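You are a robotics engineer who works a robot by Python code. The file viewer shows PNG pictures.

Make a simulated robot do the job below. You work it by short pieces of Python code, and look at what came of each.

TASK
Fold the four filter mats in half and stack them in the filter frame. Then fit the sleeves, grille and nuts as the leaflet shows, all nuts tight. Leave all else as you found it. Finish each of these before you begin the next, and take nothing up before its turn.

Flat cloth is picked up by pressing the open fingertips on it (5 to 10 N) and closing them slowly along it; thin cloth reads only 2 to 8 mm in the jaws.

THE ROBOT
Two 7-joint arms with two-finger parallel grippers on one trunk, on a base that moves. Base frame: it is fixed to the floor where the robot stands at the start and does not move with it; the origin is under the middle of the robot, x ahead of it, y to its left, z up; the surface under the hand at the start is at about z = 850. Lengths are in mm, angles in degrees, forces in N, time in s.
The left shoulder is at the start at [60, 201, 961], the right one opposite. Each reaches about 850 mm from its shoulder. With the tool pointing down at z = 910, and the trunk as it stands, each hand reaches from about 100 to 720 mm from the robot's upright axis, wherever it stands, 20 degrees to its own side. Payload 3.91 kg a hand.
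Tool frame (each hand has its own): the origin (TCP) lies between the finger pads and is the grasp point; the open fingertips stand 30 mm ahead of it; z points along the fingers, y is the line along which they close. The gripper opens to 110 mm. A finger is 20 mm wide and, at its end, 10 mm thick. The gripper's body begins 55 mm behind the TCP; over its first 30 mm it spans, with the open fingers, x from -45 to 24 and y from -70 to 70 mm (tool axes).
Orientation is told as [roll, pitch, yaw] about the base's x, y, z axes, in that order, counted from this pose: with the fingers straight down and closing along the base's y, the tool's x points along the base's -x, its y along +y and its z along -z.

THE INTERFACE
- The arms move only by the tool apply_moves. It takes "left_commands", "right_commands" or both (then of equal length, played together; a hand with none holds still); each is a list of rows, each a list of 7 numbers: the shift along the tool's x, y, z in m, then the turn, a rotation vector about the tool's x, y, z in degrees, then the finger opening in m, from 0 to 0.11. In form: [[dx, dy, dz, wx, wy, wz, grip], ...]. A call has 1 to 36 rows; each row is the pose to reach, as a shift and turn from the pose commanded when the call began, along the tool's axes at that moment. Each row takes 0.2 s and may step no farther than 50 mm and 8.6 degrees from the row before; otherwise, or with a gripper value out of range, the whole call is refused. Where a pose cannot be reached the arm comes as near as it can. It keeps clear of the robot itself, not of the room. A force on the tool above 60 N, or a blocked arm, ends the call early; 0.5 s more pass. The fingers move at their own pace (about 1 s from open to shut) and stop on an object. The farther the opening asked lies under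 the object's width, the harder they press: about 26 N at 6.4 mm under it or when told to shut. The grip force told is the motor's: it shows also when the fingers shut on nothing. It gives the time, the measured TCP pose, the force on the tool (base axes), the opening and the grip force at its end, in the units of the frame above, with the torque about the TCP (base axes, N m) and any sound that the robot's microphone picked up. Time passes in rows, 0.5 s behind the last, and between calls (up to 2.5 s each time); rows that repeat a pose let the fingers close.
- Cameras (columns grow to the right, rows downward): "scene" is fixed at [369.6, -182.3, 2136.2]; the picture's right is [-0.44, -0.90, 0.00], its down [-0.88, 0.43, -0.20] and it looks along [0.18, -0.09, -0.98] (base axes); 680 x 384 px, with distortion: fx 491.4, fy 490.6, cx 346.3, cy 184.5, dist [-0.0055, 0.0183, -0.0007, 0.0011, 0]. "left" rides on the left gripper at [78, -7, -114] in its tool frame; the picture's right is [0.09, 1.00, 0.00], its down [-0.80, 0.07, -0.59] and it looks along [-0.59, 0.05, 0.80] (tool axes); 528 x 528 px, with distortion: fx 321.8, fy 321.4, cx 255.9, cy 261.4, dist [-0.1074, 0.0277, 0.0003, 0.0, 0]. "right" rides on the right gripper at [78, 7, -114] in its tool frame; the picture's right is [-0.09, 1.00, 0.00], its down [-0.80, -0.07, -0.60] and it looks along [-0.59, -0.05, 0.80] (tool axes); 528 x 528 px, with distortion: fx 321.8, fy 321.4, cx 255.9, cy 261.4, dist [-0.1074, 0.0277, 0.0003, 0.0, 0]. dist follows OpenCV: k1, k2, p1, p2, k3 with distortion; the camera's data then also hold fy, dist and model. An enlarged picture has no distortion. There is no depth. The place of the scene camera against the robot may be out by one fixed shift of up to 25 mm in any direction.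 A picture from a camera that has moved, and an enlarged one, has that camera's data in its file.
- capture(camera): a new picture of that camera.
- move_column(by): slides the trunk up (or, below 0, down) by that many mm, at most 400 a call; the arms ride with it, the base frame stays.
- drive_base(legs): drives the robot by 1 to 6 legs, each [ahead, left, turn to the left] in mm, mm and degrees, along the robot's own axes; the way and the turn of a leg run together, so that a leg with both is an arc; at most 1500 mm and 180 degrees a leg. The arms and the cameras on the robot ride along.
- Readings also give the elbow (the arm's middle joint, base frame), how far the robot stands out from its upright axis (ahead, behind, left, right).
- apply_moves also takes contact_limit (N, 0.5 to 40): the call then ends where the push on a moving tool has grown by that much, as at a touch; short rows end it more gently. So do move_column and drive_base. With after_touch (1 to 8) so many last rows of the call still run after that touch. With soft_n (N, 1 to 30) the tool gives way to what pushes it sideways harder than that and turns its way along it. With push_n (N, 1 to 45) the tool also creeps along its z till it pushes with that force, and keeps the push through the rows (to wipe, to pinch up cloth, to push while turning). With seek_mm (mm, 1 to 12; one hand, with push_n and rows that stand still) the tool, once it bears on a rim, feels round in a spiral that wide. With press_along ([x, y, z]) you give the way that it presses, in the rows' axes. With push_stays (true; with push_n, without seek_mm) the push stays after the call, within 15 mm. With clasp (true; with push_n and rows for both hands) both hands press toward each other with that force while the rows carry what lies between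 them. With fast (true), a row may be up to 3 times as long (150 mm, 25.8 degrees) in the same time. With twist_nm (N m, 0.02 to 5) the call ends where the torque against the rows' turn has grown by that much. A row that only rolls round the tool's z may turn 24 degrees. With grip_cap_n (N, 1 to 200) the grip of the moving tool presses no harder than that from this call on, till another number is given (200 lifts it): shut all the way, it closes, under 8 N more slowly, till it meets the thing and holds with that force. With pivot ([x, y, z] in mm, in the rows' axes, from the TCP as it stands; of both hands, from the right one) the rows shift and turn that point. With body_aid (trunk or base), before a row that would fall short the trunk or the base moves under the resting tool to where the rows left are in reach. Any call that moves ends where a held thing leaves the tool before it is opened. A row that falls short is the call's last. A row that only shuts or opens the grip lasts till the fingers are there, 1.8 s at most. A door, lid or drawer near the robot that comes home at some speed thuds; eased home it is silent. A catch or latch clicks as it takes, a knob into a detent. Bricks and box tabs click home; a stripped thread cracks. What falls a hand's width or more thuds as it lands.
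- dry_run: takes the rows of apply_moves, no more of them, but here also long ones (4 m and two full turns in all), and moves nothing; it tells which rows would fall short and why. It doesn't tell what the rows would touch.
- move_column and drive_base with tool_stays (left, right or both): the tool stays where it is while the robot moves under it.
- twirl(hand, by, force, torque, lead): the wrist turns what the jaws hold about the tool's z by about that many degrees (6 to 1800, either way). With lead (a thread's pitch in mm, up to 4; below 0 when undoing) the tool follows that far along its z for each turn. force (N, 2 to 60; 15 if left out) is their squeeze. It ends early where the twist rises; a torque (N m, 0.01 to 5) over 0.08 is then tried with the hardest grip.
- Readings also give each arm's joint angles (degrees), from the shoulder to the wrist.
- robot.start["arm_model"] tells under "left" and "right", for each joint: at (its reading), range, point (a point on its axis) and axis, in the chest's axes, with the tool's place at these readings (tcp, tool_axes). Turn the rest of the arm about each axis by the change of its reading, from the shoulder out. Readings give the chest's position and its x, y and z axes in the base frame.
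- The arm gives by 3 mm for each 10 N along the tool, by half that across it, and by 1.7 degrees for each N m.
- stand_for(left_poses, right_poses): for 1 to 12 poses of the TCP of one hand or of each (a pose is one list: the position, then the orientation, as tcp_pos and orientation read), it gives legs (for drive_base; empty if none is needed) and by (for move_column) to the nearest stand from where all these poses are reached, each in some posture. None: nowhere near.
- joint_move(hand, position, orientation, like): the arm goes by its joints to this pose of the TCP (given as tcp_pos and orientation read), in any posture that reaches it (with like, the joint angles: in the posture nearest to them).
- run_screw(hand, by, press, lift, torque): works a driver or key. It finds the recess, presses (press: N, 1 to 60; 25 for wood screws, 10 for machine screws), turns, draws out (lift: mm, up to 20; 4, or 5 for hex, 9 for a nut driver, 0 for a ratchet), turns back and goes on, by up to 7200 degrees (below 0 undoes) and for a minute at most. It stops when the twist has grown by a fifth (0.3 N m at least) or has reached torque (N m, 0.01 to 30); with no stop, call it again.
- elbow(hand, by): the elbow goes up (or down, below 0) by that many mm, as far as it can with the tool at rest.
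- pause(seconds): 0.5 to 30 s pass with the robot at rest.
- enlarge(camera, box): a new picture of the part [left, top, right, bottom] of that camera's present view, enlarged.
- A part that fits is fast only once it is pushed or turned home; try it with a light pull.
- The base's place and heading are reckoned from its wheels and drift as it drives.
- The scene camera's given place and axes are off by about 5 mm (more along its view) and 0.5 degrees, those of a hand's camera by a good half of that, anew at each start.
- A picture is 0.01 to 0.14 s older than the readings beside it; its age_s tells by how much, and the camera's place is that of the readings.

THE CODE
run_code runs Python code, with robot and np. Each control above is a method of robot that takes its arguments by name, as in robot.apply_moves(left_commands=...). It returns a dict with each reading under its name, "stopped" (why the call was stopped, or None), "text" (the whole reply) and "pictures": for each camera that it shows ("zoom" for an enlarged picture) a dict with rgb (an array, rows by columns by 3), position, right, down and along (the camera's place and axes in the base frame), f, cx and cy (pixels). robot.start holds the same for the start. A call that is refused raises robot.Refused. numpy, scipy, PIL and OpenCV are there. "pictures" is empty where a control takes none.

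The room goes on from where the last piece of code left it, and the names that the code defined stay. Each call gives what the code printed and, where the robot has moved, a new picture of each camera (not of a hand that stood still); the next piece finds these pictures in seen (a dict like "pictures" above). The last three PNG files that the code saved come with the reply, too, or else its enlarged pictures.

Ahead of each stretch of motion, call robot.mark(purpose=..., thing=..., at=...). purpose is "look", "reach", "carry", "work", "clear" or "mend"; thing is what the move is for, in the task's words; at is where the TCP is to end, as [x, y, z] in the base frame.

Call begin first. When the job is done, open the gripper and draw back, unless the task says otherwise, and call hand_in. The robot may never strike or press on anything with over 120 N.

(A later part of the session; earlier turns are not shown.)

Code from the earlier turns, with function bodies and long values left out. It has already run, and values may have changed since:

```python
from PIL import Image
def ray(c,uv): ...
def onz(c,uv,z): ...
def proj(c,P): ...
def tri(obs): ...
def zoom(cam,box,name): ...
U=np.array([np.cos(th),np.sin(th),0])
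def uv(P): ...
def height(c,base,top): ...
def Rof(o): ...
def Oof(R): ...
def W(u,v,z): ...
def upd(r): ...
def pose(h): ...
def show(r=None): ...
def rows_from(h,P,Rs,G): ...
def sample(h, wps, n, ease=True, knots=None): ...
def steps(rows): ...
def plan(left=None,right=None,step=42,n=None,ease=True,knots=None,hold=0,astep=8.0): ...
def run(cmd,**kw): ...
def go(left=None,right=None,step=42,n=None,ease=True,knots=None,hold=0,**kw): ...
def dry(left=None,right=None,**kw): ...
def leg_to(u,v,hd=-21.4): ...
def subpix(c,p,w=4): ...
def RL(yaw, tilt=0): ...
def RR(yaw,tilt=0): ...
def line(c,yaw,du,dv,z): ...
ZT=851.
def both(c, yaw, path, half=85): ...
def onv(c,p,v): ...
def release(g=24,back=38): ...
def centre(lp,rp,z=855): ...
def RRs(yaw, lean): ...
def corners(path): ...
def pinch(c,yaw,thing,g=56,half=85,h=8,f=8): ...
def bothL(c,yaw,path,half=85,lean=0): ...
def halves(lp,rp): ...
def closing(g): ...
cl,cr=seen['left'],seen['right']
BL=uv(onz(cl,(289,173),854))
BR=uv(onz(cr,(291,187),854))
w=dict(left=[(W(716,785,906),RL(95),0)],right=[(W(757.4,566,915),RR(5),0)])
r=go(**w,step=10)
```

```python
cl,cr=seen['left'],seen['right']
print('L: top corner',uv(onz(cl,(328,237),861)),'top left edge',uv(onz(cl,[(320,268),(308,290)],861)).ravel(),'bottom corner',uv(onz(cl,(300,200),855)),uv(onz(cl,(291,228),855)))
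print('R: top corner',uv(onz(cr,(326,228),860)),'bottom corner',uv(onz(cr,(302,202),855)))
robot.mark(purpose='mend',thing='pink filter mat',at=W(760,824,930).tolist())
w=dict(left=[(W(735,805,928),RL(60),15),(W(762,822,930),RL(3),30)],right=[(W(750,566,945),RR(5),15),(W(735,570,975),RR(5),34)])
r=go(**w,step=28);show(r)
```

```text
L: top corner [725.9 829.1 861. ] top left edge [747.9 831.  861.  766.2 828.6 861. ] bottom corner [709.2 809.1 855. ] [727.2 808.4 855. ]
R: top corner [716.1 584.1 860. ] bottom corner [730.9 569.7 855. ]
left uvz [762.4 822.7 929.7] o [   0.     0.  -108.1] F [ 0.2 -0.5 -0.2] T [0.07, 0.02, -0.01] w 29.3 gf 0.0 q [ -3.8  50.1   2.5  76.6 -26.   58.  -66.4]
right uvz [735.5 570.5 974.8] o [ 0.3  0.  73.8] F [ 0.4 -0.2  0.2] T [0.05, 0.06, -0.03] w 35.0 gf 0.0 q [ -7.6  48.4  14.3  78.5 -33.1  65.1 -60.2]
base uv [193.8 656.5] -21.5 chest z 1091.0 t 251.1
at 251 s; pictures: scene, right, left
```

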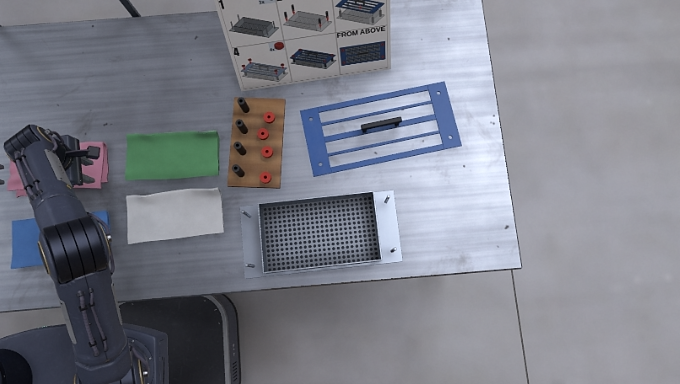

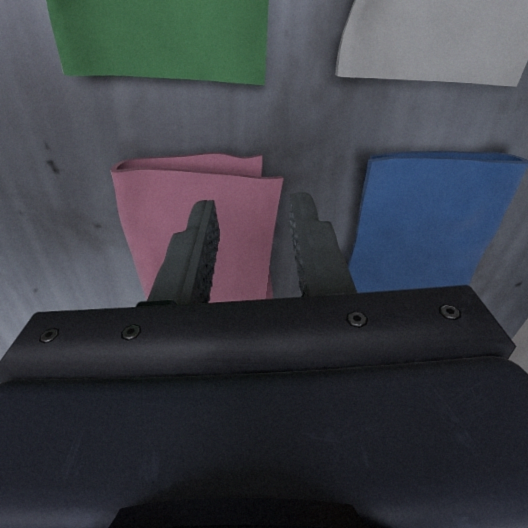

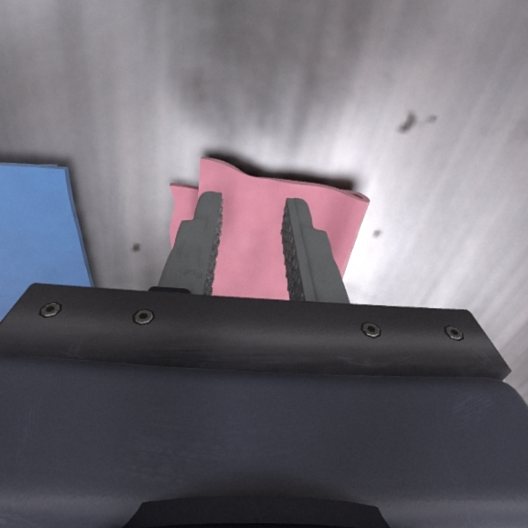

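```python
cl=seen['left']
print(uv(onz(cl,[(200,157),(250,176),(290,181)],860)),uv(onz(cl,[(169,184),(198,188)],855)),uv(onz(cl,(370,200),866)))
robot.mark(purpose='mend',thing='pink filter mat',at=W(752,822.5,884).tolist())
r=go(left=[(W(753,822.5,910),RL(1),32),(W(752.5,822.3,891),RL(1),32)],step=16)
def closing(g): return [[0,0,0,0,0,0,g/1000]]*6+[[0,0,0,0,0,0,x/1000] for x in np.linspace(g-3,0,8)]+[[0,0,0,0,0,0,0]]*5
r=run(dict(left_commands=closing(32)),push_n=6);show(r)
if r['left_grip_width']>1.8:
    robot.mark(purpose='mend',thing='pink filter mat',at=W(868,828,965).tolist())
    r=go(left=[(W(762,822,922),RL(1),0),(W(795,823,955),RL(1),0),(W(832,825,970),RL(1),0),(W(868,828,968),RL(1),0)],step=14);show(r)
    r=robot.capture(camera='right');Image.fromarray(r['pictures']['right']['rgb']).save('a.png');CR=r['pictures']['right']
    zoom('scene',[0,110,140,200],'c')
```

```text
[[728.1 836.4 860. ]
 [758.4 828.9 860. ]
 [782.6 829.3 860. ]] [[709.  814.8 855. ]
 [727.3 814.5 855. ]] [832.5 827.2 866. ]
left uvz [752.9 821.7 885.3] o [   0.3    0.  -110.5] F [ 0.6 -1.2  6. ] T [0.01, -0.02, 0.02] w 3.7 gf 25.8 q [ -2.7  53.3   1.8  79.9 -28.   51.3 -66.8]
right uvz [735.5 570.3 974.8] o [ 0.3  0.  73.8] F [ 0.5 -0.1  0.1] T [0.04, 0.07, -0.03] w 35.0 gf 0.0 q [ -7.6  48.4  14.3  78.4 -33.1  65.1 -60.2]
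base uv [193.8 656.5] -21.5 chest z 1091.0 t 257.0
left uvz [867.9 828.  964.7] o [  -0.2    0.1 -110.5] F [-0.1 -0.5 -0.2] T [0.06, 0.02, 0.02] w 3.7 gf 26.0 q [ -3.8  66.9   4.5  35.5 -24.6  80.7 -78.8]
right uvz [735.7 570.5 974.8] o [ 0.3  0.  73.8] F [ 0.4 -0.2  0. ] T [0.04, 0.06, -0.03] w 35.0 gf 0.1 q [ -7.6  48.3  14.3  78.5 -33.1  65.  -60.1]
base uv [193.8 656.5] -21.5 chest z 1091.1 t 260.7
at 261 s; pictures: scene, left, a.png, c.png
```

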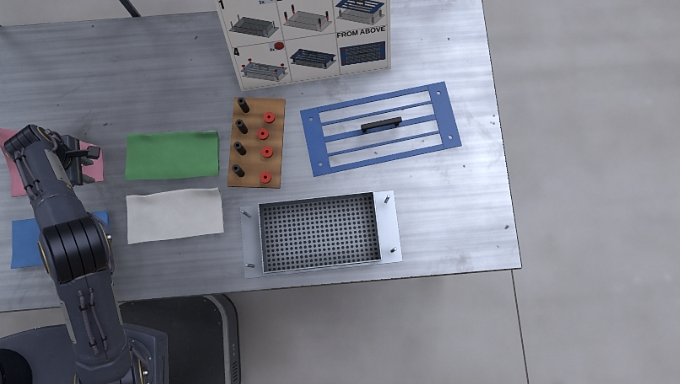

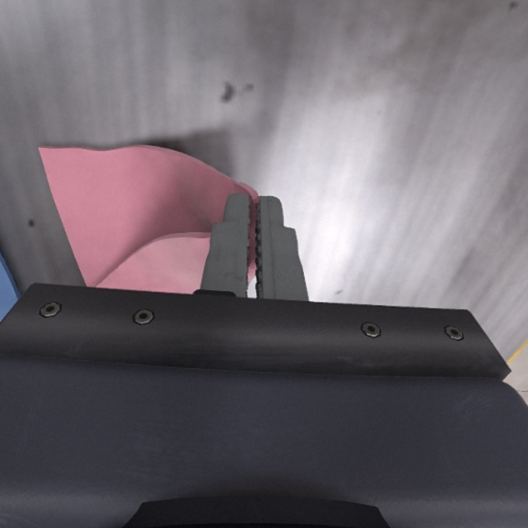

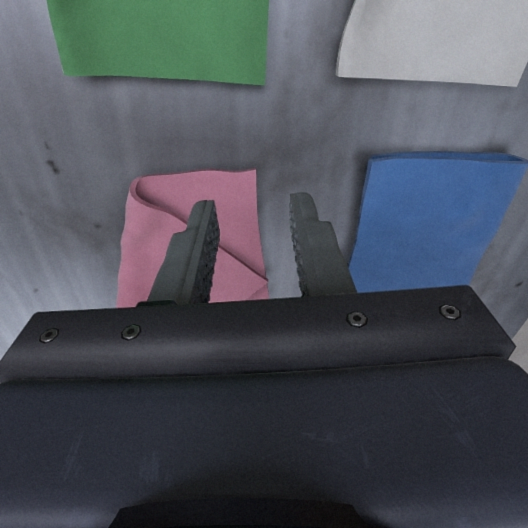

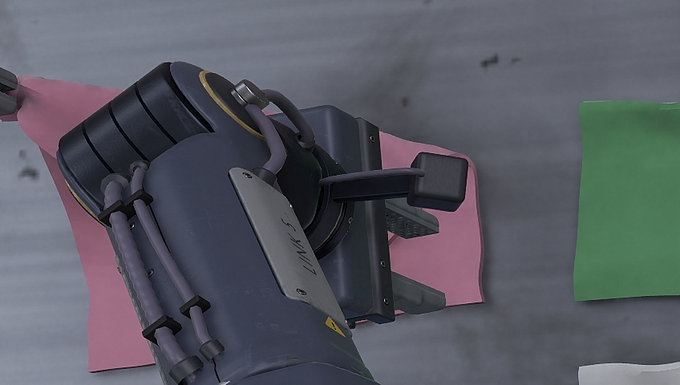

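```python
BR=uv(onz(CR,(256,170),854));print('BR',BR,'side',uv(onz(CR,[(200,171),(150,176)],854)).ravel(),'free',uv(onz(CR,[(258,220),(266,275)],854)).ravel(),'top edge',uv(onz(CR,[(186,223),(220,246),(266,278)],860)).ravel())
cl=seen['left'];BL=uv(onz(cl,(38,148),854));print('BL',BL,uv(onz(cl,[(100,148),(60,215)],854)).ravel())
robot.mark(purpose='mend',thing='pink filter mat',at=W(745,805,930).tolist())
w=dict(left=[(W(880,828,935),RL(1),0),(W(882,828,928),RL(1),34),(W(878,828,950),RL(1),40)])
dry(**w,n=8,ease=False,knots=np.array([3,6,8])/8)
r=go(**w,n=8,ease=False,knots=np.array([3,6,8])/8)
w=dict(left=[(W(820,822,970),RL(2),38),(W(748,806,935),RL(4),38)],right=[(W(748,585,955),RR(4),38),(W(762,598,935),RR(4),38)])
r=go(**w,step=28);show(r)
```

```text
BR [735.3 580.1 854. ] side [777.6 580.6 854.  816.6 584.  854. ] free [733.6 623.1 854.  725.8 681.5 854. ] top edge [792.2 622.2 860.  765.9 644.8 860.  726.  680.2 860. ]
BL [709.4 826.8 854. ] [756.3 829.8 854.  713.  771.8 854. ]
every row is in reach
left uvz [746.8 805.6 934.4] o [   0.3   -0.4 -107.5] F [ 0.4 -0.6 -0.1] T [0.09, 0.07, 0.0] w 37.0 gf 0.0 q [ -5.9  48.2   2.4  80.7 -26.   56.2 -62.9]
right uvz [761.6 598.1 935.8] o [-0.3  0.2 72.3] F [0.1 0.1 0.1] T [0.01, 0.01, -0.01] w 38.1 gf 0.0 q [ -9.7  56.8  12.9  71.3 -34.2  63.2 -57.8]
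base uv [193.8 656.5] -21.5 chest z 1091.1 t 264.8
at 265 s; pictures: scene, right, left
```

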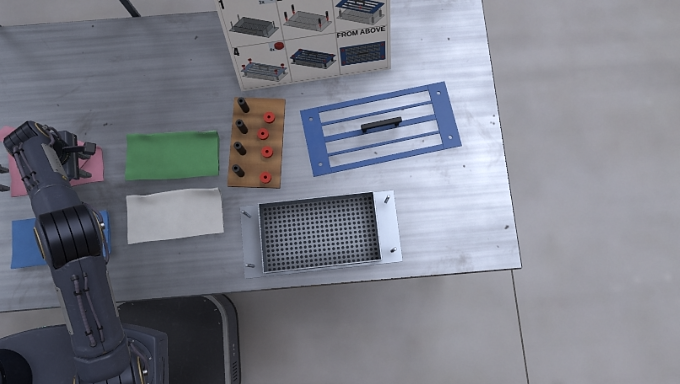

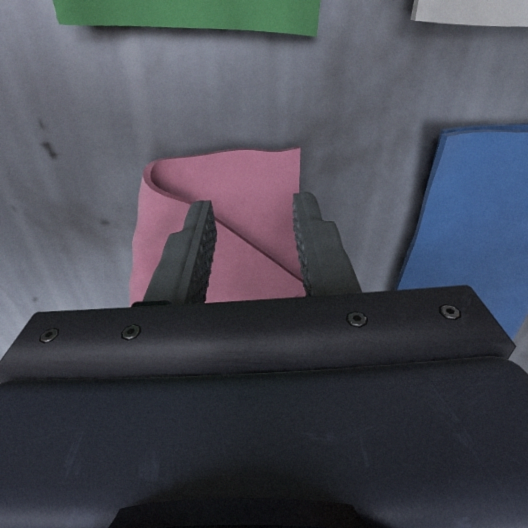

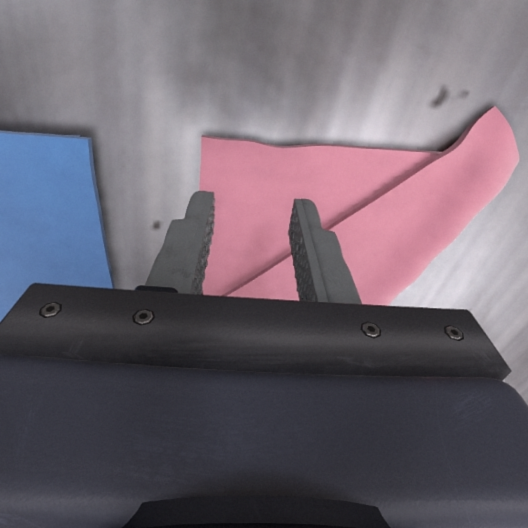

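```python
cl,cr=seen['left'],seen['right']
BL=uv(onz(cl,(201,136),854))+[2.3,-1.5,0];BR=uv(onz(cr,(301,148),854))+[-1,1,0]
d=BL-BR;yaw=np.degrees(np.arctan2(-d[0],d[1]));print(BL,BR,np.linalg.norm(d),yaw)
pL=line(BL,yaw,26,-15,890);pR=line(BR,yaw,26,15,890)
robot.mark(purpose='mend',thing='pink filter mat',at=(pL-[0,0,6]).tolist())
r=go(left=[(pL+[0,0,18],RL(yaw),36),(pL,RL(yaw),36)],right=[(pR+[0,0,18],RR(yaw),36),(pR,RR(yaw),36)],step=16)
r=run(dict(left_commands=closing(36),right_commands=closing(36)),push_n=7);show(r)
```

```text
[713.6 826.2 854. ] [733.6 580.7 854. ] 246.29732936476597 4.649484507084685
left uvz [741.  813.4 883.8] o [   0.4    0.2 -106.4] F [ 1.  -1.4  6.6] T [0.05, 0.0, 0.0] w 5.3 gf 6.7 q [ -4.5  52.4   0.6  83.  -27.8  49.3 -61.1]
right uvz [758.9 597.8 883.9] o [-0.2 -0.5 73.2] F [ 1.1 -0.2  7.8] T [0.05, -0.02, 0.02] w 3.7 gf 25.8 q [ -8.1  61.4  11.7  72.7 -35.6  57.  -57.9]
base uv [193.8 656.5] -21.5 chest z 1091.1 t 276.7
at 277 s; pictures: scene, right, left
```

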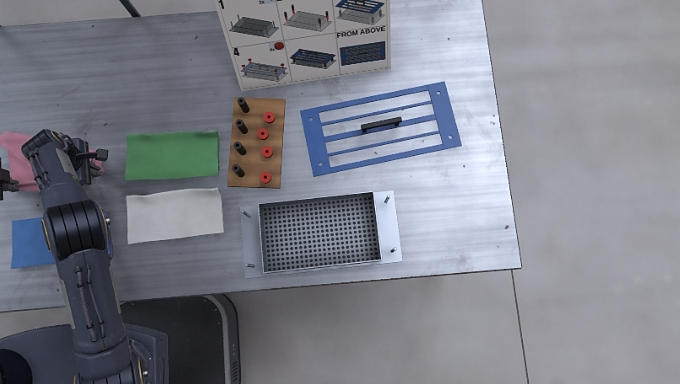

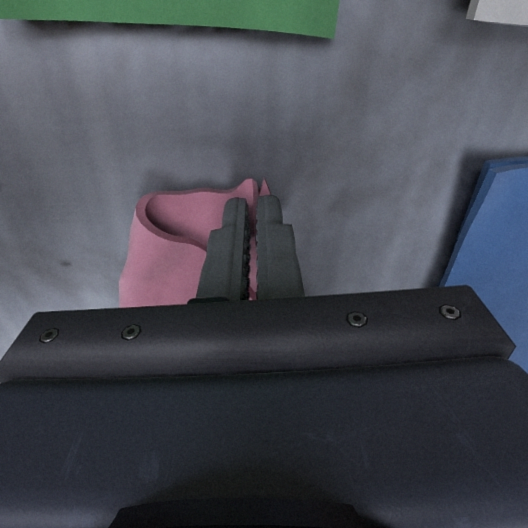

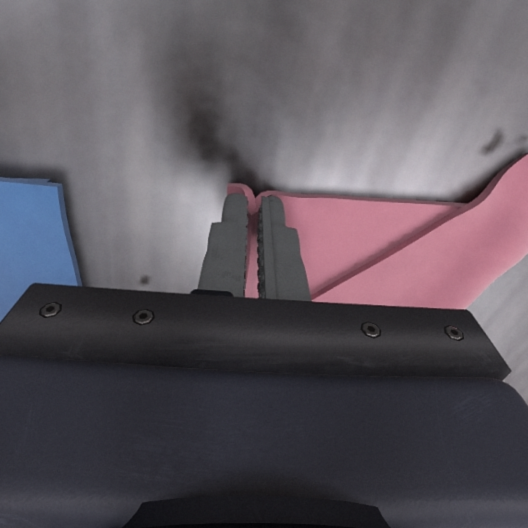

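```python
def edge(path):
    L=[];Rr=[]
    for u,v,h,y,d,g in path:
        L.append((line((u,v),y,0,d/2,ZT+30+h),RL(y),g));Rr.append((line((u,v),y,0,-d/2,ZT+30+h),RR(y),g))
    return dict(left=L,right=Rr)
w=edge([(750,705.6,10,4.6,216.3,0),(750,705,100,4,216.5,0),(730,702,210,2,217,0),(668,698,268,1,218,0)])
dry(**w,step=22)
robot.mark(purpose='mend',thing='pink filter mat',at=w['left'][-1][0].tolist())
r=go(**w,step=22);show(r)
zoom('scene',[0,140,160,260],'c')
```

```text
every row is in reach
left uvz [ 667.8  808.  1145.9] o [  -0.4   -0.3 -110.4] F [-0.5 -1.2  0.1] T [0.09, -0.03, 0.01] w 5.1 gf 6.8 q [-12.6  23.6   7.5  81.7 -21.7  82.7 -64.9]
right uvz [ 670.2  590.2 1146.5] o [ 0.5  0.1 69.7] F [ 0.4  0.5 -0.1] T [0.03, 0.04, 0.02] w 3.7 gf 26.2 q [-16.7  31.6  17.   76.4 -25.6  85.5 -54. ]
base uv [193.8 656.5] -21.5 chest z 1091.1 t 281.0
at 282 s; pictures: scene, right, left, c.png
```

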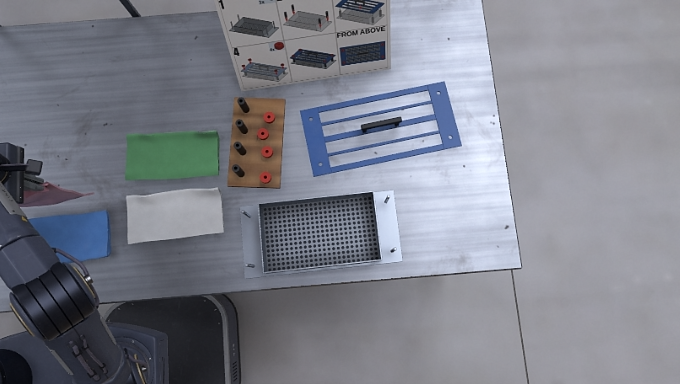

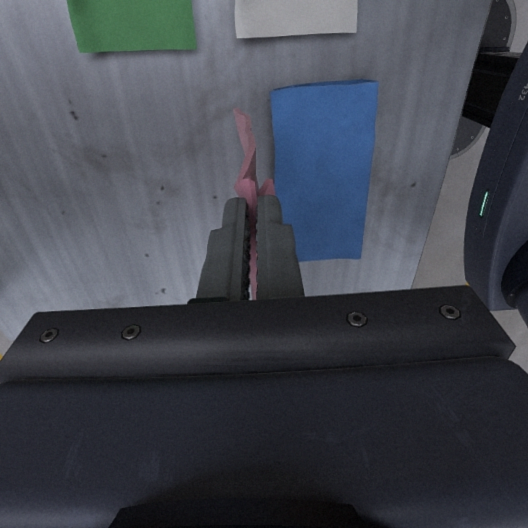

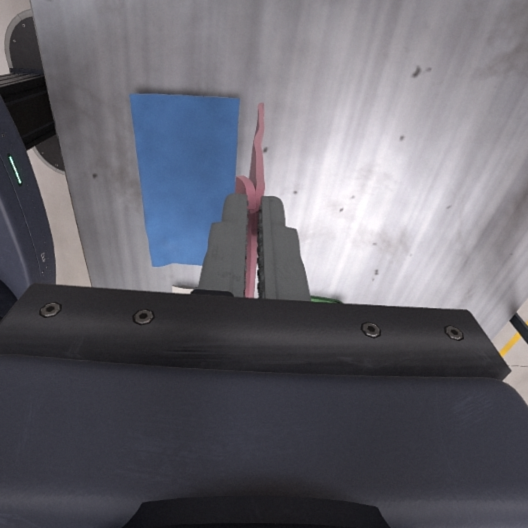

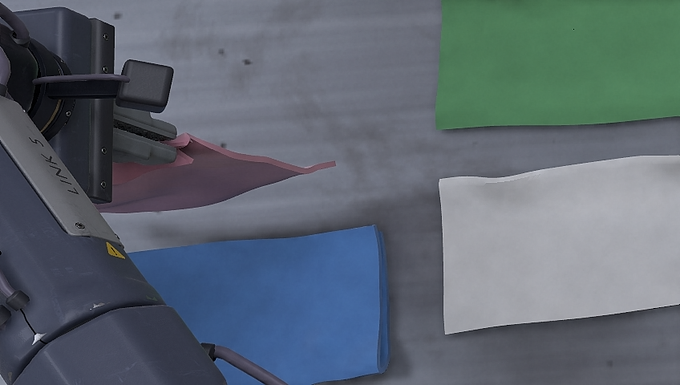

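```python
w=edge([(668,698,230,1,218,0),(684,698,210,1,218,0),(715,698,197,1,218,0),(750,698,180,1,218,0),(790,698,146,1,218,0),(828,698,98,1,218,0)])
dry(**w,step=16)
robot.mark(purpose='work',thing='pink filter mat',at=w['left'][-1][0].tolist())
r=go(**w,step=16);show(r)
zoom('scene',[0,110,140,200],'c')
```

```text
every row is in reach
left uvz [825.9 807.3 979. ] o [   0.     0.1 -110.8] F [-0.2 -1.3 -0.1] T [0.03, 0.03, 0.01] w 5.1 gf 7.0 q [ -5.8  57.3   4.8  53.6 -25.   73.8 -72.8]
right uvz [830.7 588.4 979.6] o [-0.3  0.2 69.8] F [0.6 0.8 0.2] T [0.02, 0.04, 0.02] w 3.7 gf 26.4 q [-11.   64.   12.1  46.5 -31.1  77.9 -65.6]
base uv [193.8 656.5] -21.5 chest z 1091.1 t 287.6
at 288 s; pictures: scene, right, left, c.png
```

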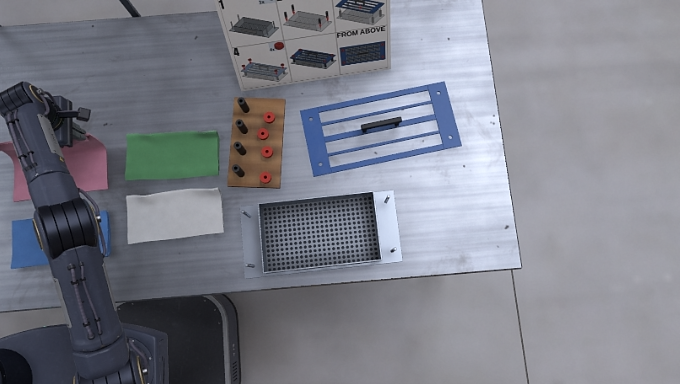

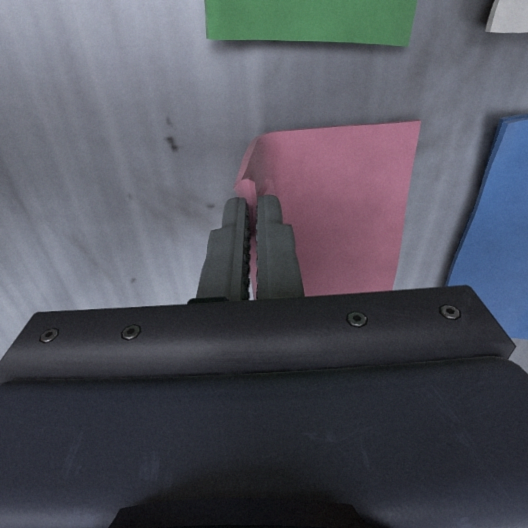

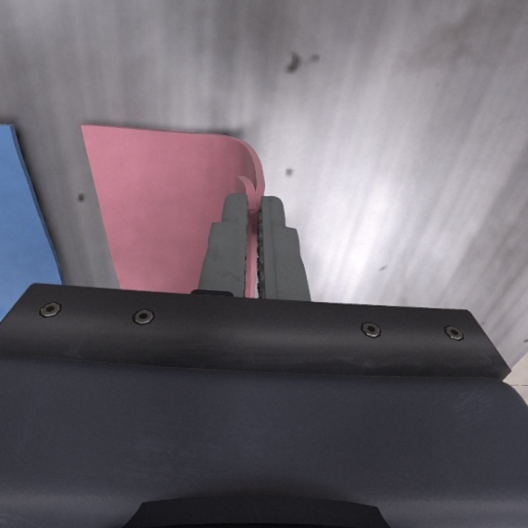

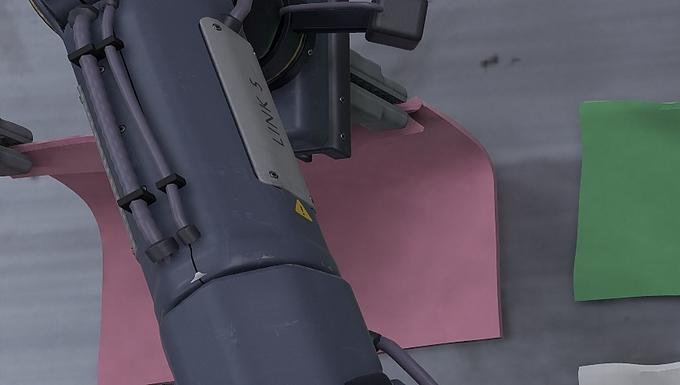

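```python
cl,cr=seen['left'],seen['right']
BL=uv(onz(cl,(80,125.5),855))+[2.3,-1.5,0];BR=uv(onz(cr,(420,121.5),855))+[-1,1,0]
d=BL-BR;yaw=np.degrees(np.arctan2(-d[0],d[1]));m=(BL+BR)/2;print(BL,BR,np.linalg.norm(d),yaw)
u0,v0=m[:2]
def at(s): return u0+s*np.cos(np.radians(yaw)),v0+s*np.sin(np.radians(yaw))
w=edge([(*at(108),82,(1+yaw)/2,218,0),(*at(72),58,yaw,218,0),(*at(48),30,yaw,218,0),(*at(41),13,yaw,218,0)])
robot.mark(purpose='work',thing='pink filter mat',at=w['left'][-1][0].tolist())
r=go(**w,step=14);show(r)
zoom('right',[80,110,380,300],'a');zoom('left',[140,110,440,300],'b');zoom('scene',[0,120,140,210],'c')
```

```text
[698.5 819.5 855. ] [710.9 570.  855. ] 249.8611025855501 2.8242110369225775
left uvz [739.9 805.5 894.1] o [  -0.2    0.4 -108.6] F [ 0.2 -1.2 -0.1] T [0.06, 0.05, 0.01] w 5.1 gf 6.5 q [ -5.1  51.8   1.7  82.6 -28.1  51.6 -62.1]
right uvz [751.  588.4 893.5] o [ 0.3  0.2 70.9] F [0.4 0.4 0.3] T [0.03, 0.02, 0.03] w 3.7 gf 26.6 q [ -9.   58.8   9.7  75.2 -33.9  56.9 -56.5]
base uv [193.8 656.5] -21.5 chest z 1091.1 t 290.6
at 291 s; pictures: scene, right, left, a.png, b.png, c.png
```

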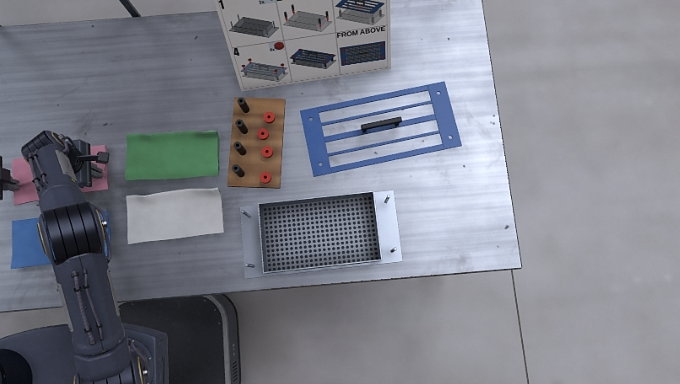

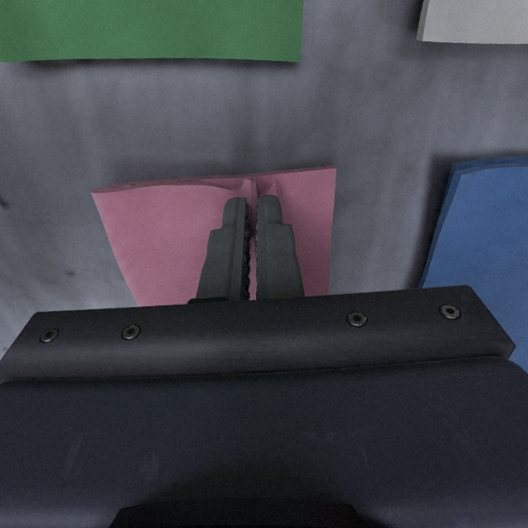

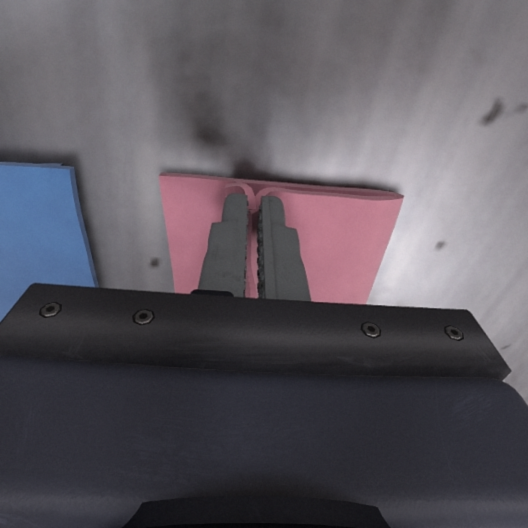

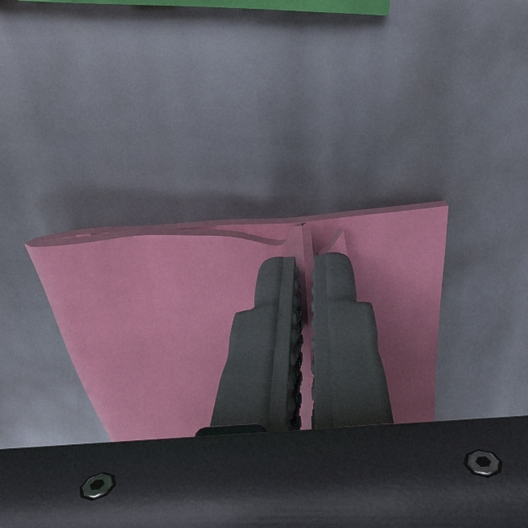

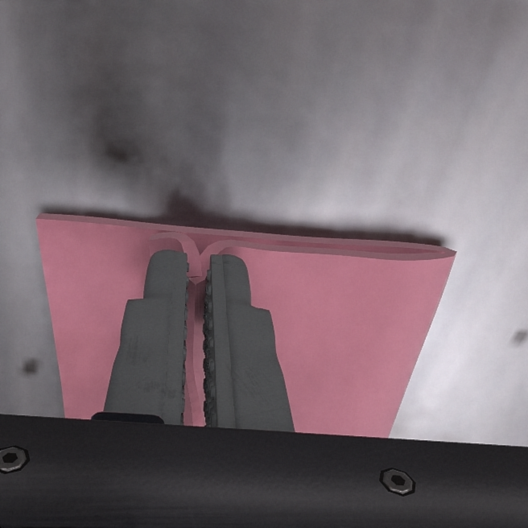

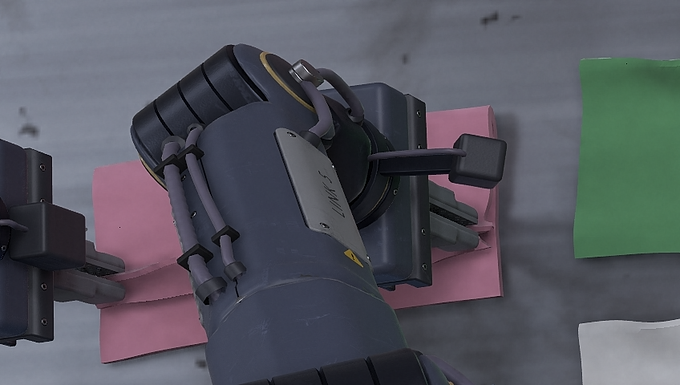

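```python
cl,cr=seen['left'],seen['right']
print(uv(onz(cl,[(160,175),(404,196)],857)).ravel(),uv(onz(cr,[(336,168),(92,193)],857)).ravel())
robot.mark(purpose='work',thing='pink filter mat',at=edge([(*at(23),7,yaw,218,0)])['left'][0][0].tolist())
r=go(**edge([(*at(40),8,yaw,218,0)]),n=2)
out={}
for h in('left','right'):
    dvec=pose(h)[1].T@(line((0,0),yaw,-18,0,0))/1000
    out[h+'_commands']=[[0,0,0,0,0,0,0]]*2+[list(dvec*s)+[0,0,0,(4+36*s)/1000] for s in np.linspace(1/9,1,9)]+[list(dvec)+[0,0,0,.04]]
r=run(out,push_n=2);show(r)
robot.mark(purpose='clear',thing='pink filter mat',at=edge([(*at(60),70,yaw,170,56)])['left'][0][0].tolist())
r=go(**edge([(*at(22),25,yaw,218,40),(*at(45),74,yaw,170,56)]),step=25);show(r)
zoom('right',[80,60,400,300],'a');zoom('left',[120,60,440,300],'b');zoom('scene',[0,120,140,210],'c')
```

```text
[690.3 819.5 857.  815.  825.8 857. ] [711.2 567.7 857.  834.7 573.9 857. ]
left uvz [721.8 805.1 887.6] o [   0.    -0.3 -108.6] F [ 0.7 -1.1  1.6] T [0.09, 0.01, -0.01] w 40.0 gf 0.1 q [ -5.   50.2   1.4  87.6 -28.5  47.9 -60.9]
right uvz [731.7 586.5 888.3] o [-0.4 -0.2 71.7] F [1.  0.2 1.5] T [0.02, 0.05, -0.02] w 40.0 gf 0.1 q [ -9.   56.6   9.2  81.3 -34.8  52.8 -54.9]
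base uv [193.8 656.5] -21.5 chest z 1091.1 t 294.2
left uvz [745.2 781.5 955.3] o [  -0.1    0.  -108.5] F [ 0.1 -0.2 -0.1] T [0.03, 0.01, -0.01] w 56.1 gf 0.0 q [ -8.8  47.7   3.6  79.3 -26.   59.9 -61.3]
right uvz [754.  612.5 954.5] o [ 0.1  0.1 71.5] F [ 0.4 -0.1  0.1] T [0.03, 0.05, -0.03] w 56.1 gf 0.0 q [-12.7  55.3  11.5  71.2 -31.6  65.1 -56.6]
base uv [193.8 656.5] -21.5 chest z 1091.1 t 295.4
at 295 s; pictures: scene, right, left, a.png, b.png, c.png
```

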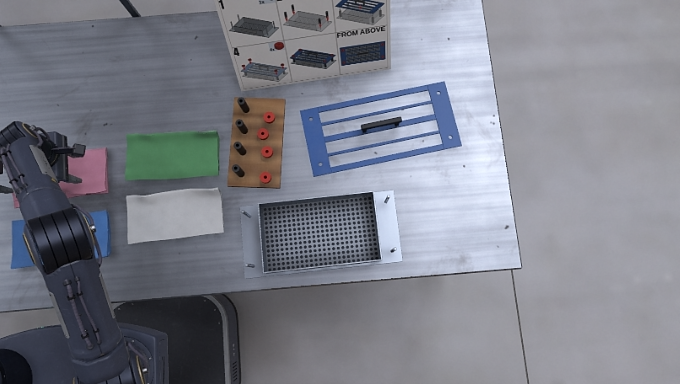

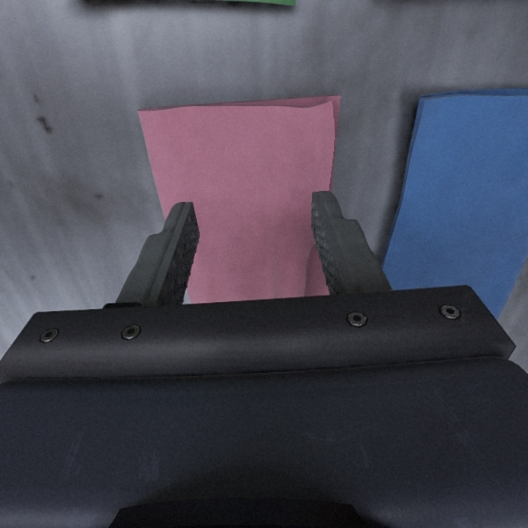

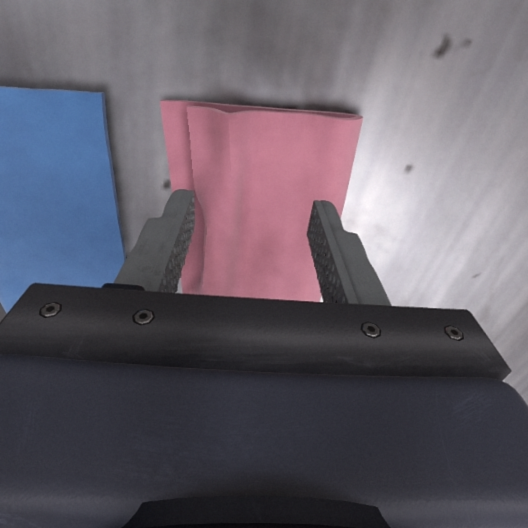

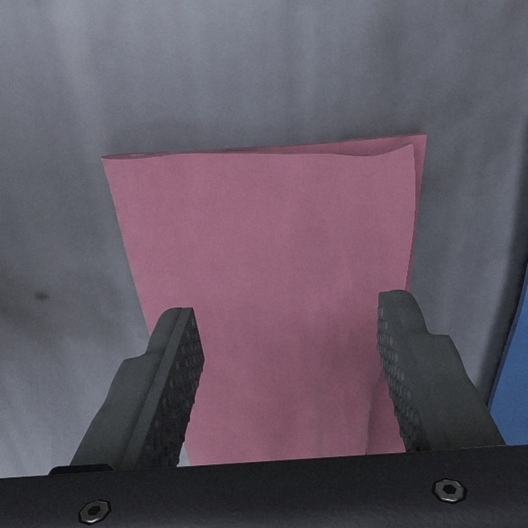

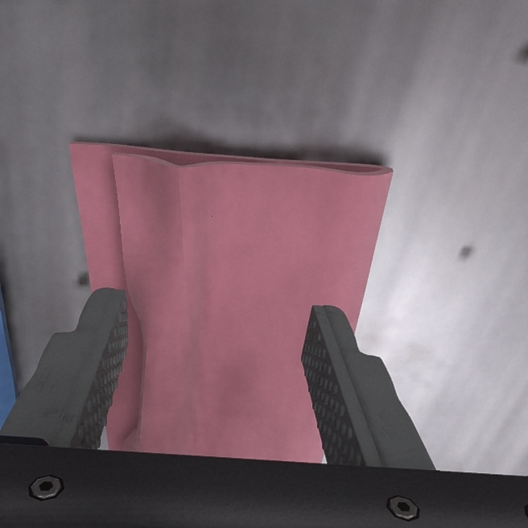

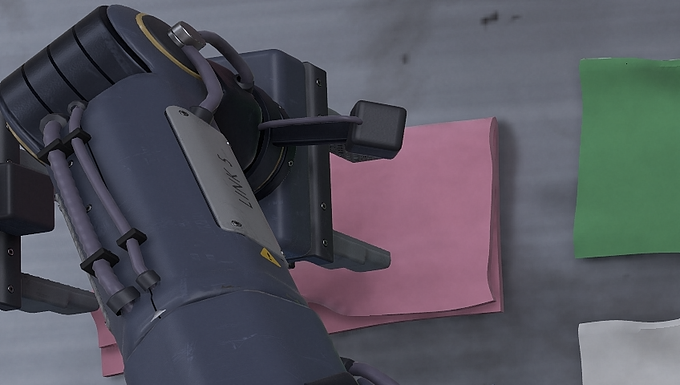

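```python
cl,cr=seen['left'],seen['right']
CL=uv(onz(cl,(362,118),858))+[2.3,-1.5,0];CRr=uv(onz(cr,(138,111),858))+[-1,1,0]
print('top/bottom corners L',uv(onz(cl,(186,106),860)),uv(onz(cl,(161,100),855)),'R',uv(onz(cr,(332,102),860)),uv(onz(cr,(341,96),855)))
d=CL-CRr;yaw=np.degrees(np.arctan2(-d[0],d[1]));c=((CL+CRr)/2)[:2];print(CL,CRr,c,yaw)
def pivoted(c,yaw,sg,seq,half=85,inset=28):
    # sg=+1: crease is the far side. seq: (opening, tilt outward, z of inner fingertip edge, opening asked)
    L=[];Rr=[]
    for w_,t,z,g in seq:
        for lst,RF,s in((L,RL,1),(Rr,RR,-1)):
            R=RF(yaw,sg*t);yo=R[:,1]*np.sign(R[:,1]@U)*sg
            P=line(c,yaw,-sg*inset,s*half,z+max(0,10*np.sin(np.radians(t))))
            lst.append((P+w_/2*yo-30*R[:,2],R,g))
    return dict(left=L,right=Rr)
def direct(w):
    return {h+'_commands':rows_from(h,[a[0] for a in w[h]],[a[1] for a in w[h]],[a[2] for a in w[h]]) for h in w}
w=pivoted(c,yaw,1,[(38,-7,885,38),(38,-7,863,38)]);dry(**w,step=22)
robot.mark(purpose='reach',thing='pink filter mat',at=w['left'][-1][0].tolist())
r=go(**w,step=22);show(r)
```

```text
top/bottom corners L [697.5 817.6 860. ] [681.  818.4 855. ] R [706.6 570.8 860. ] [700.2 568.2 855. ]
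[809.  824.2 858. ] [824.4 572.  858. ] [816.7 698.1] 3.497283665953306
every row is in reach
left uvz [806.5 782.7 889.6] o [  -6.8    0.1 -107.6] F [ 0.2 -0.8 -0.2] T [0.11, 0.02, -0.02] w 39.2 gf 0.0 q [ -5.2  66.3   4.   53.9 -23.6  70.9 -67.9]
right uvz [816.9 612.2 889.4] o [ 6.9 -0.3 71.9] F [ 0.3 -0.1  0.4] T [0.02, 0.05, -0.01] w 39.2 gf 0.1 q [-10.4  75.1  11.6  41.9 -29.5  77.7 -67.5]
base uv [193.8 656.5] -21.5 chest z 1091.1 t 297.0
at 297 s; pictures: scene, right, left
```

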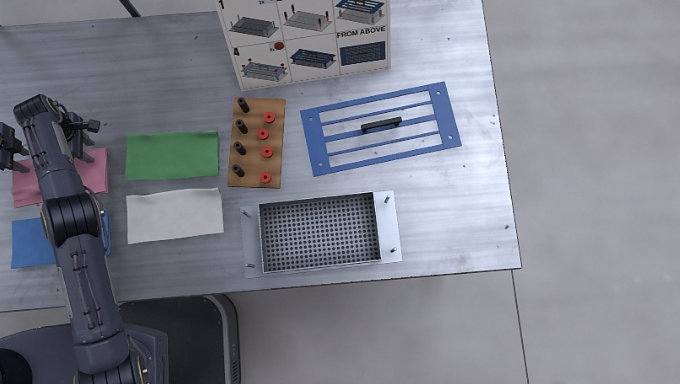

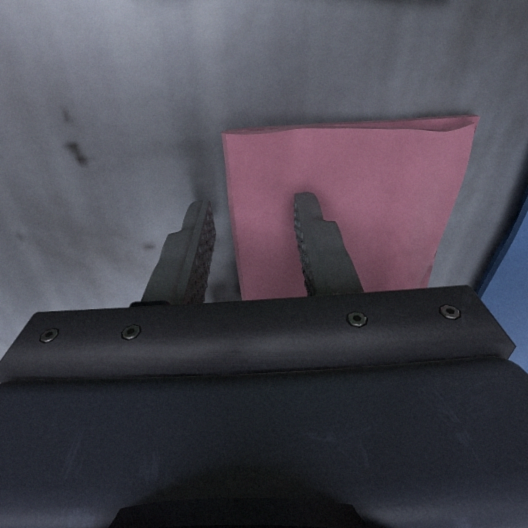

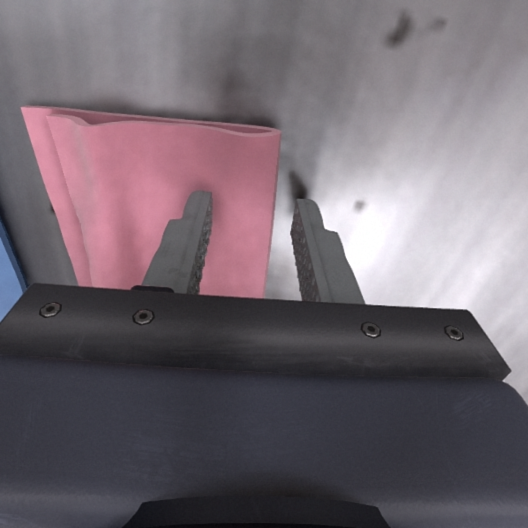

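```python
SCOOP=[(37,-6.5,859,37),(34,-7,856,34),(34,-7,856,34),(31,-7,856,30),(28,-5.5,856,27),(25,-2,856,24),(22,3,856,21),(19,7,856,18),(16,9,856,15),(13,8,856,11),(10,5,856,7),(7,2,856,3),(5,0,856.5,0),(5,0,856.5,0),(5,0,856.5,0),(5,0,856.5,0)]
w=pivoted(c,yaw,1,SCOOP)
robot.mark(purpose='reach',thing='pink filter mat',at=w['left'][-1][0].tolist())
r=run(direct(w));show(r)
zoom('right',[170,70,490,310],'a');zoom('left',[20,70,340,310],'b')
```

```text
left uvz [786.1 781.1 888.3] o [   0.4   -0.2 -108.3] F [-0.1 -1.6  3. ] T [0.05, 0.01, -0.03] w 4.8 gf 19.4 q [ -6.3  59.4   2.5  69.2 -26.6  56.7 -63.5]
right uvz [796.5 612.1 888.6] o [ 0.2 -0.1 72.4] F [1.3 1.4 2.7] T [0.02, -0.03, -0.05] w 5.1 gf 19.9 q [-10.7  67.1  10.   59.4 -32.2  63.5 -61.6]
base uv [193.8 656.5] -21.4 chest z 1091.1 t 300.6
at 301 s; pictures: scene, right, left, a.png, b.png
```

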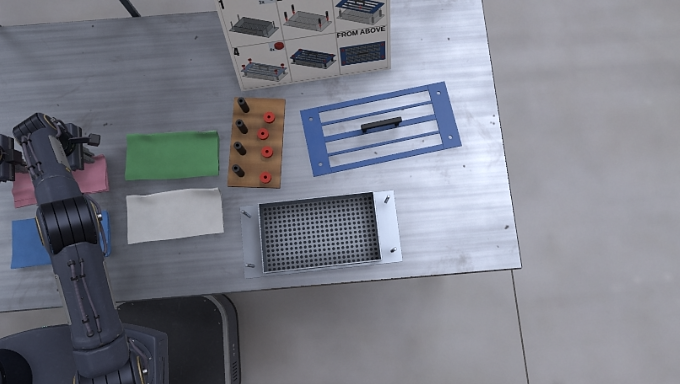

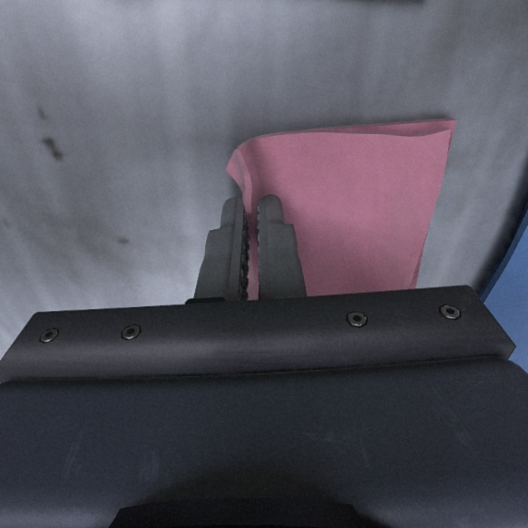

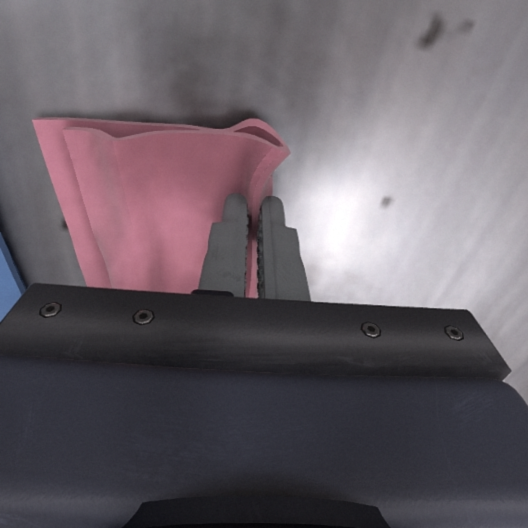

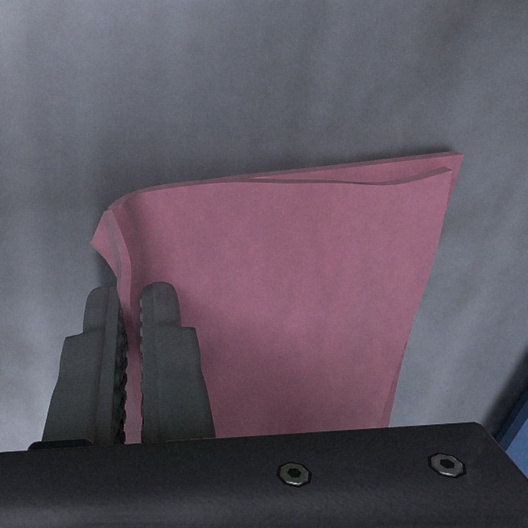

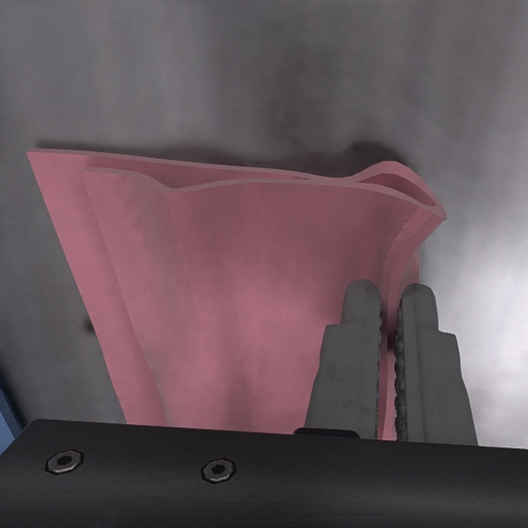

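```python
w=both(c,yaw,[(-30,30,0,0),(-55,80,0,0),(-100,135,0,0),(-200,195,0,0),(-315,218,0,0)])
robot.mark(purpose='carry',thing='pink filter mat',at=W(565,105,897).tolist())
r=go(**w,step=24);show(r)
assert r['left_grip_width']>2.5 and r['right_grip_width']>2.5
zoom('left',[190,60,330,200],'a');zoom('right',[190,60,330,200],'b');zoom('scene',[20,235,130,305],'c')
```

```text
left uvz [ 498.4  762.6 1099.3] o [  -0.4    0.4 -107.9] F [ 0.  -0.5 -0.4] T [0.04, -0.04, -0.02] w 4.8 gf 18.9 q [-22.9   5.7  11.3 117.1 -18.8  70.5 -43.7]
right uvz [ 507.   596.  1097.5] o [ 0.1  0.5 71.9] F [0.4 0.  0.3] T [0.01, -0.01, -0.02] w 5.1 gf 20.6 q [-22.8  13.2  18.9 112.7 -20.7  70.2 -41.9]
base uv [193.8 656.5] -21.5 chest z 1091.1 t 305.5
at 308 s; pictures: scene, right, left, a.png, b.png, c.png
```

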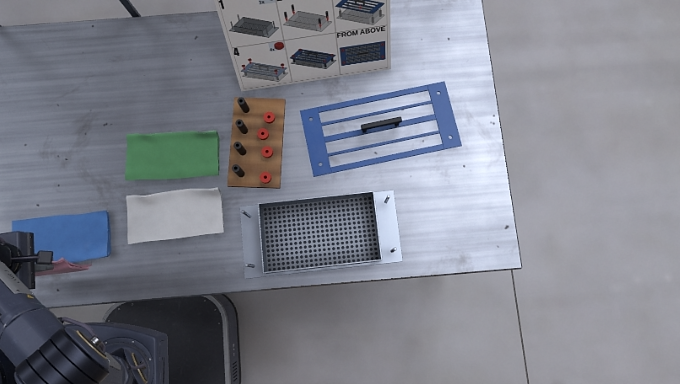

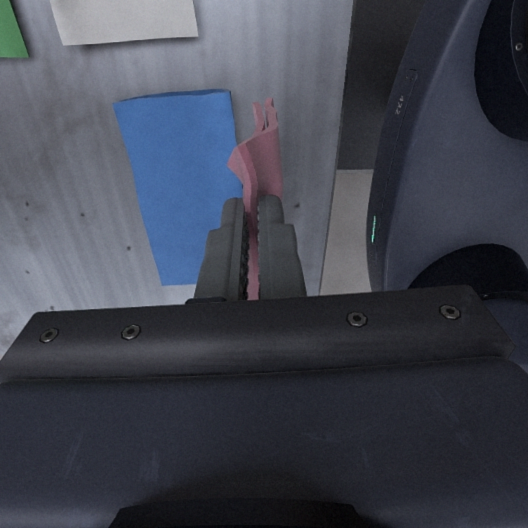

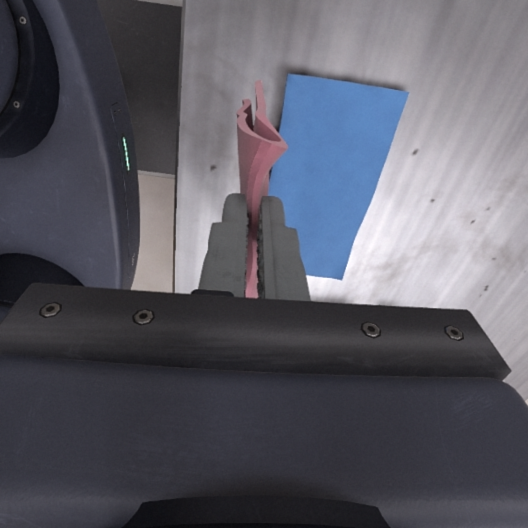

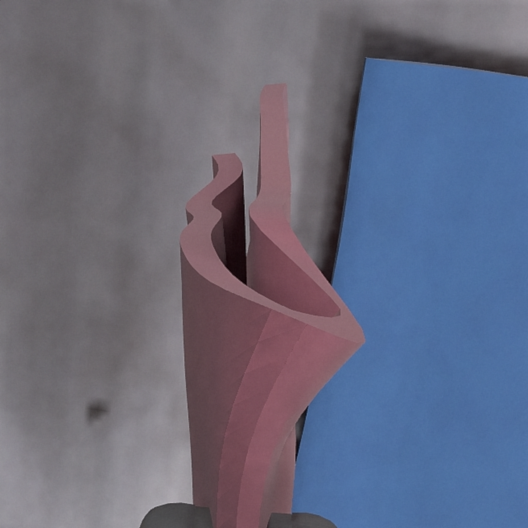

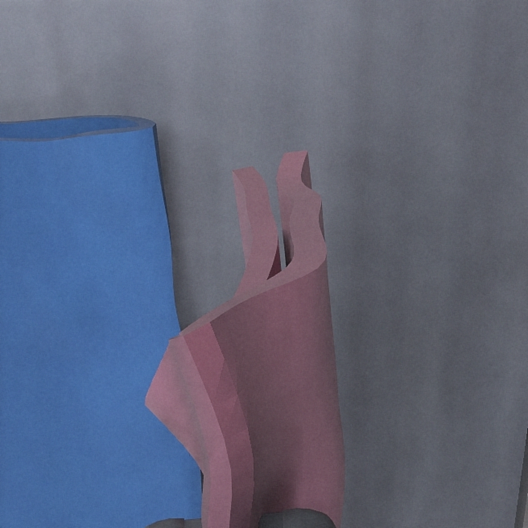

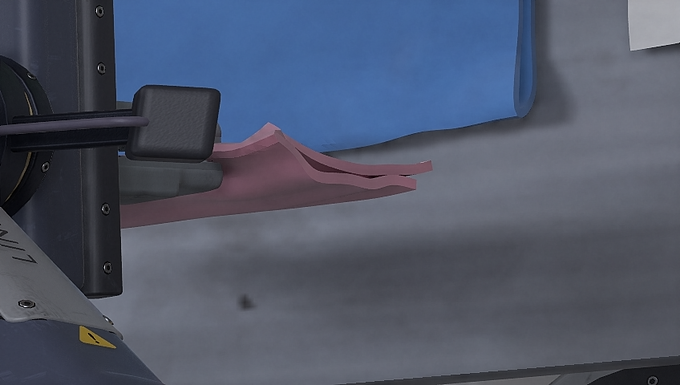

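```python
r=upd(robot.drive_base(legs=[leg_to(194,-2)]));show(r)
```

```text
left uvz [ 503.   106.6 1099.6] o [  -0.4    0.6 -107.9] F [ 0.  -0.8 -0.4] T [0.07, -0.04, -0.02] w 4.8 gf 19.0 q [-22.9   5.9  11.3 117.  -18.8  70.6 -43.6]
right uvz [ 511.3  -59.9 1097.3] o [ 0.   0.1 71.8] F [0.3 0.  0. ] T [0.0, -0.01, -0.01] w 5.1 gf 20.1 q [-22.6  13.   18.8 112.9 -20.5  69.9 -42.3]
base uv [198.3   3.5] -21.4 chest z 1091.1 t 311.3
at 312 s; pictures: scene, right, left
```

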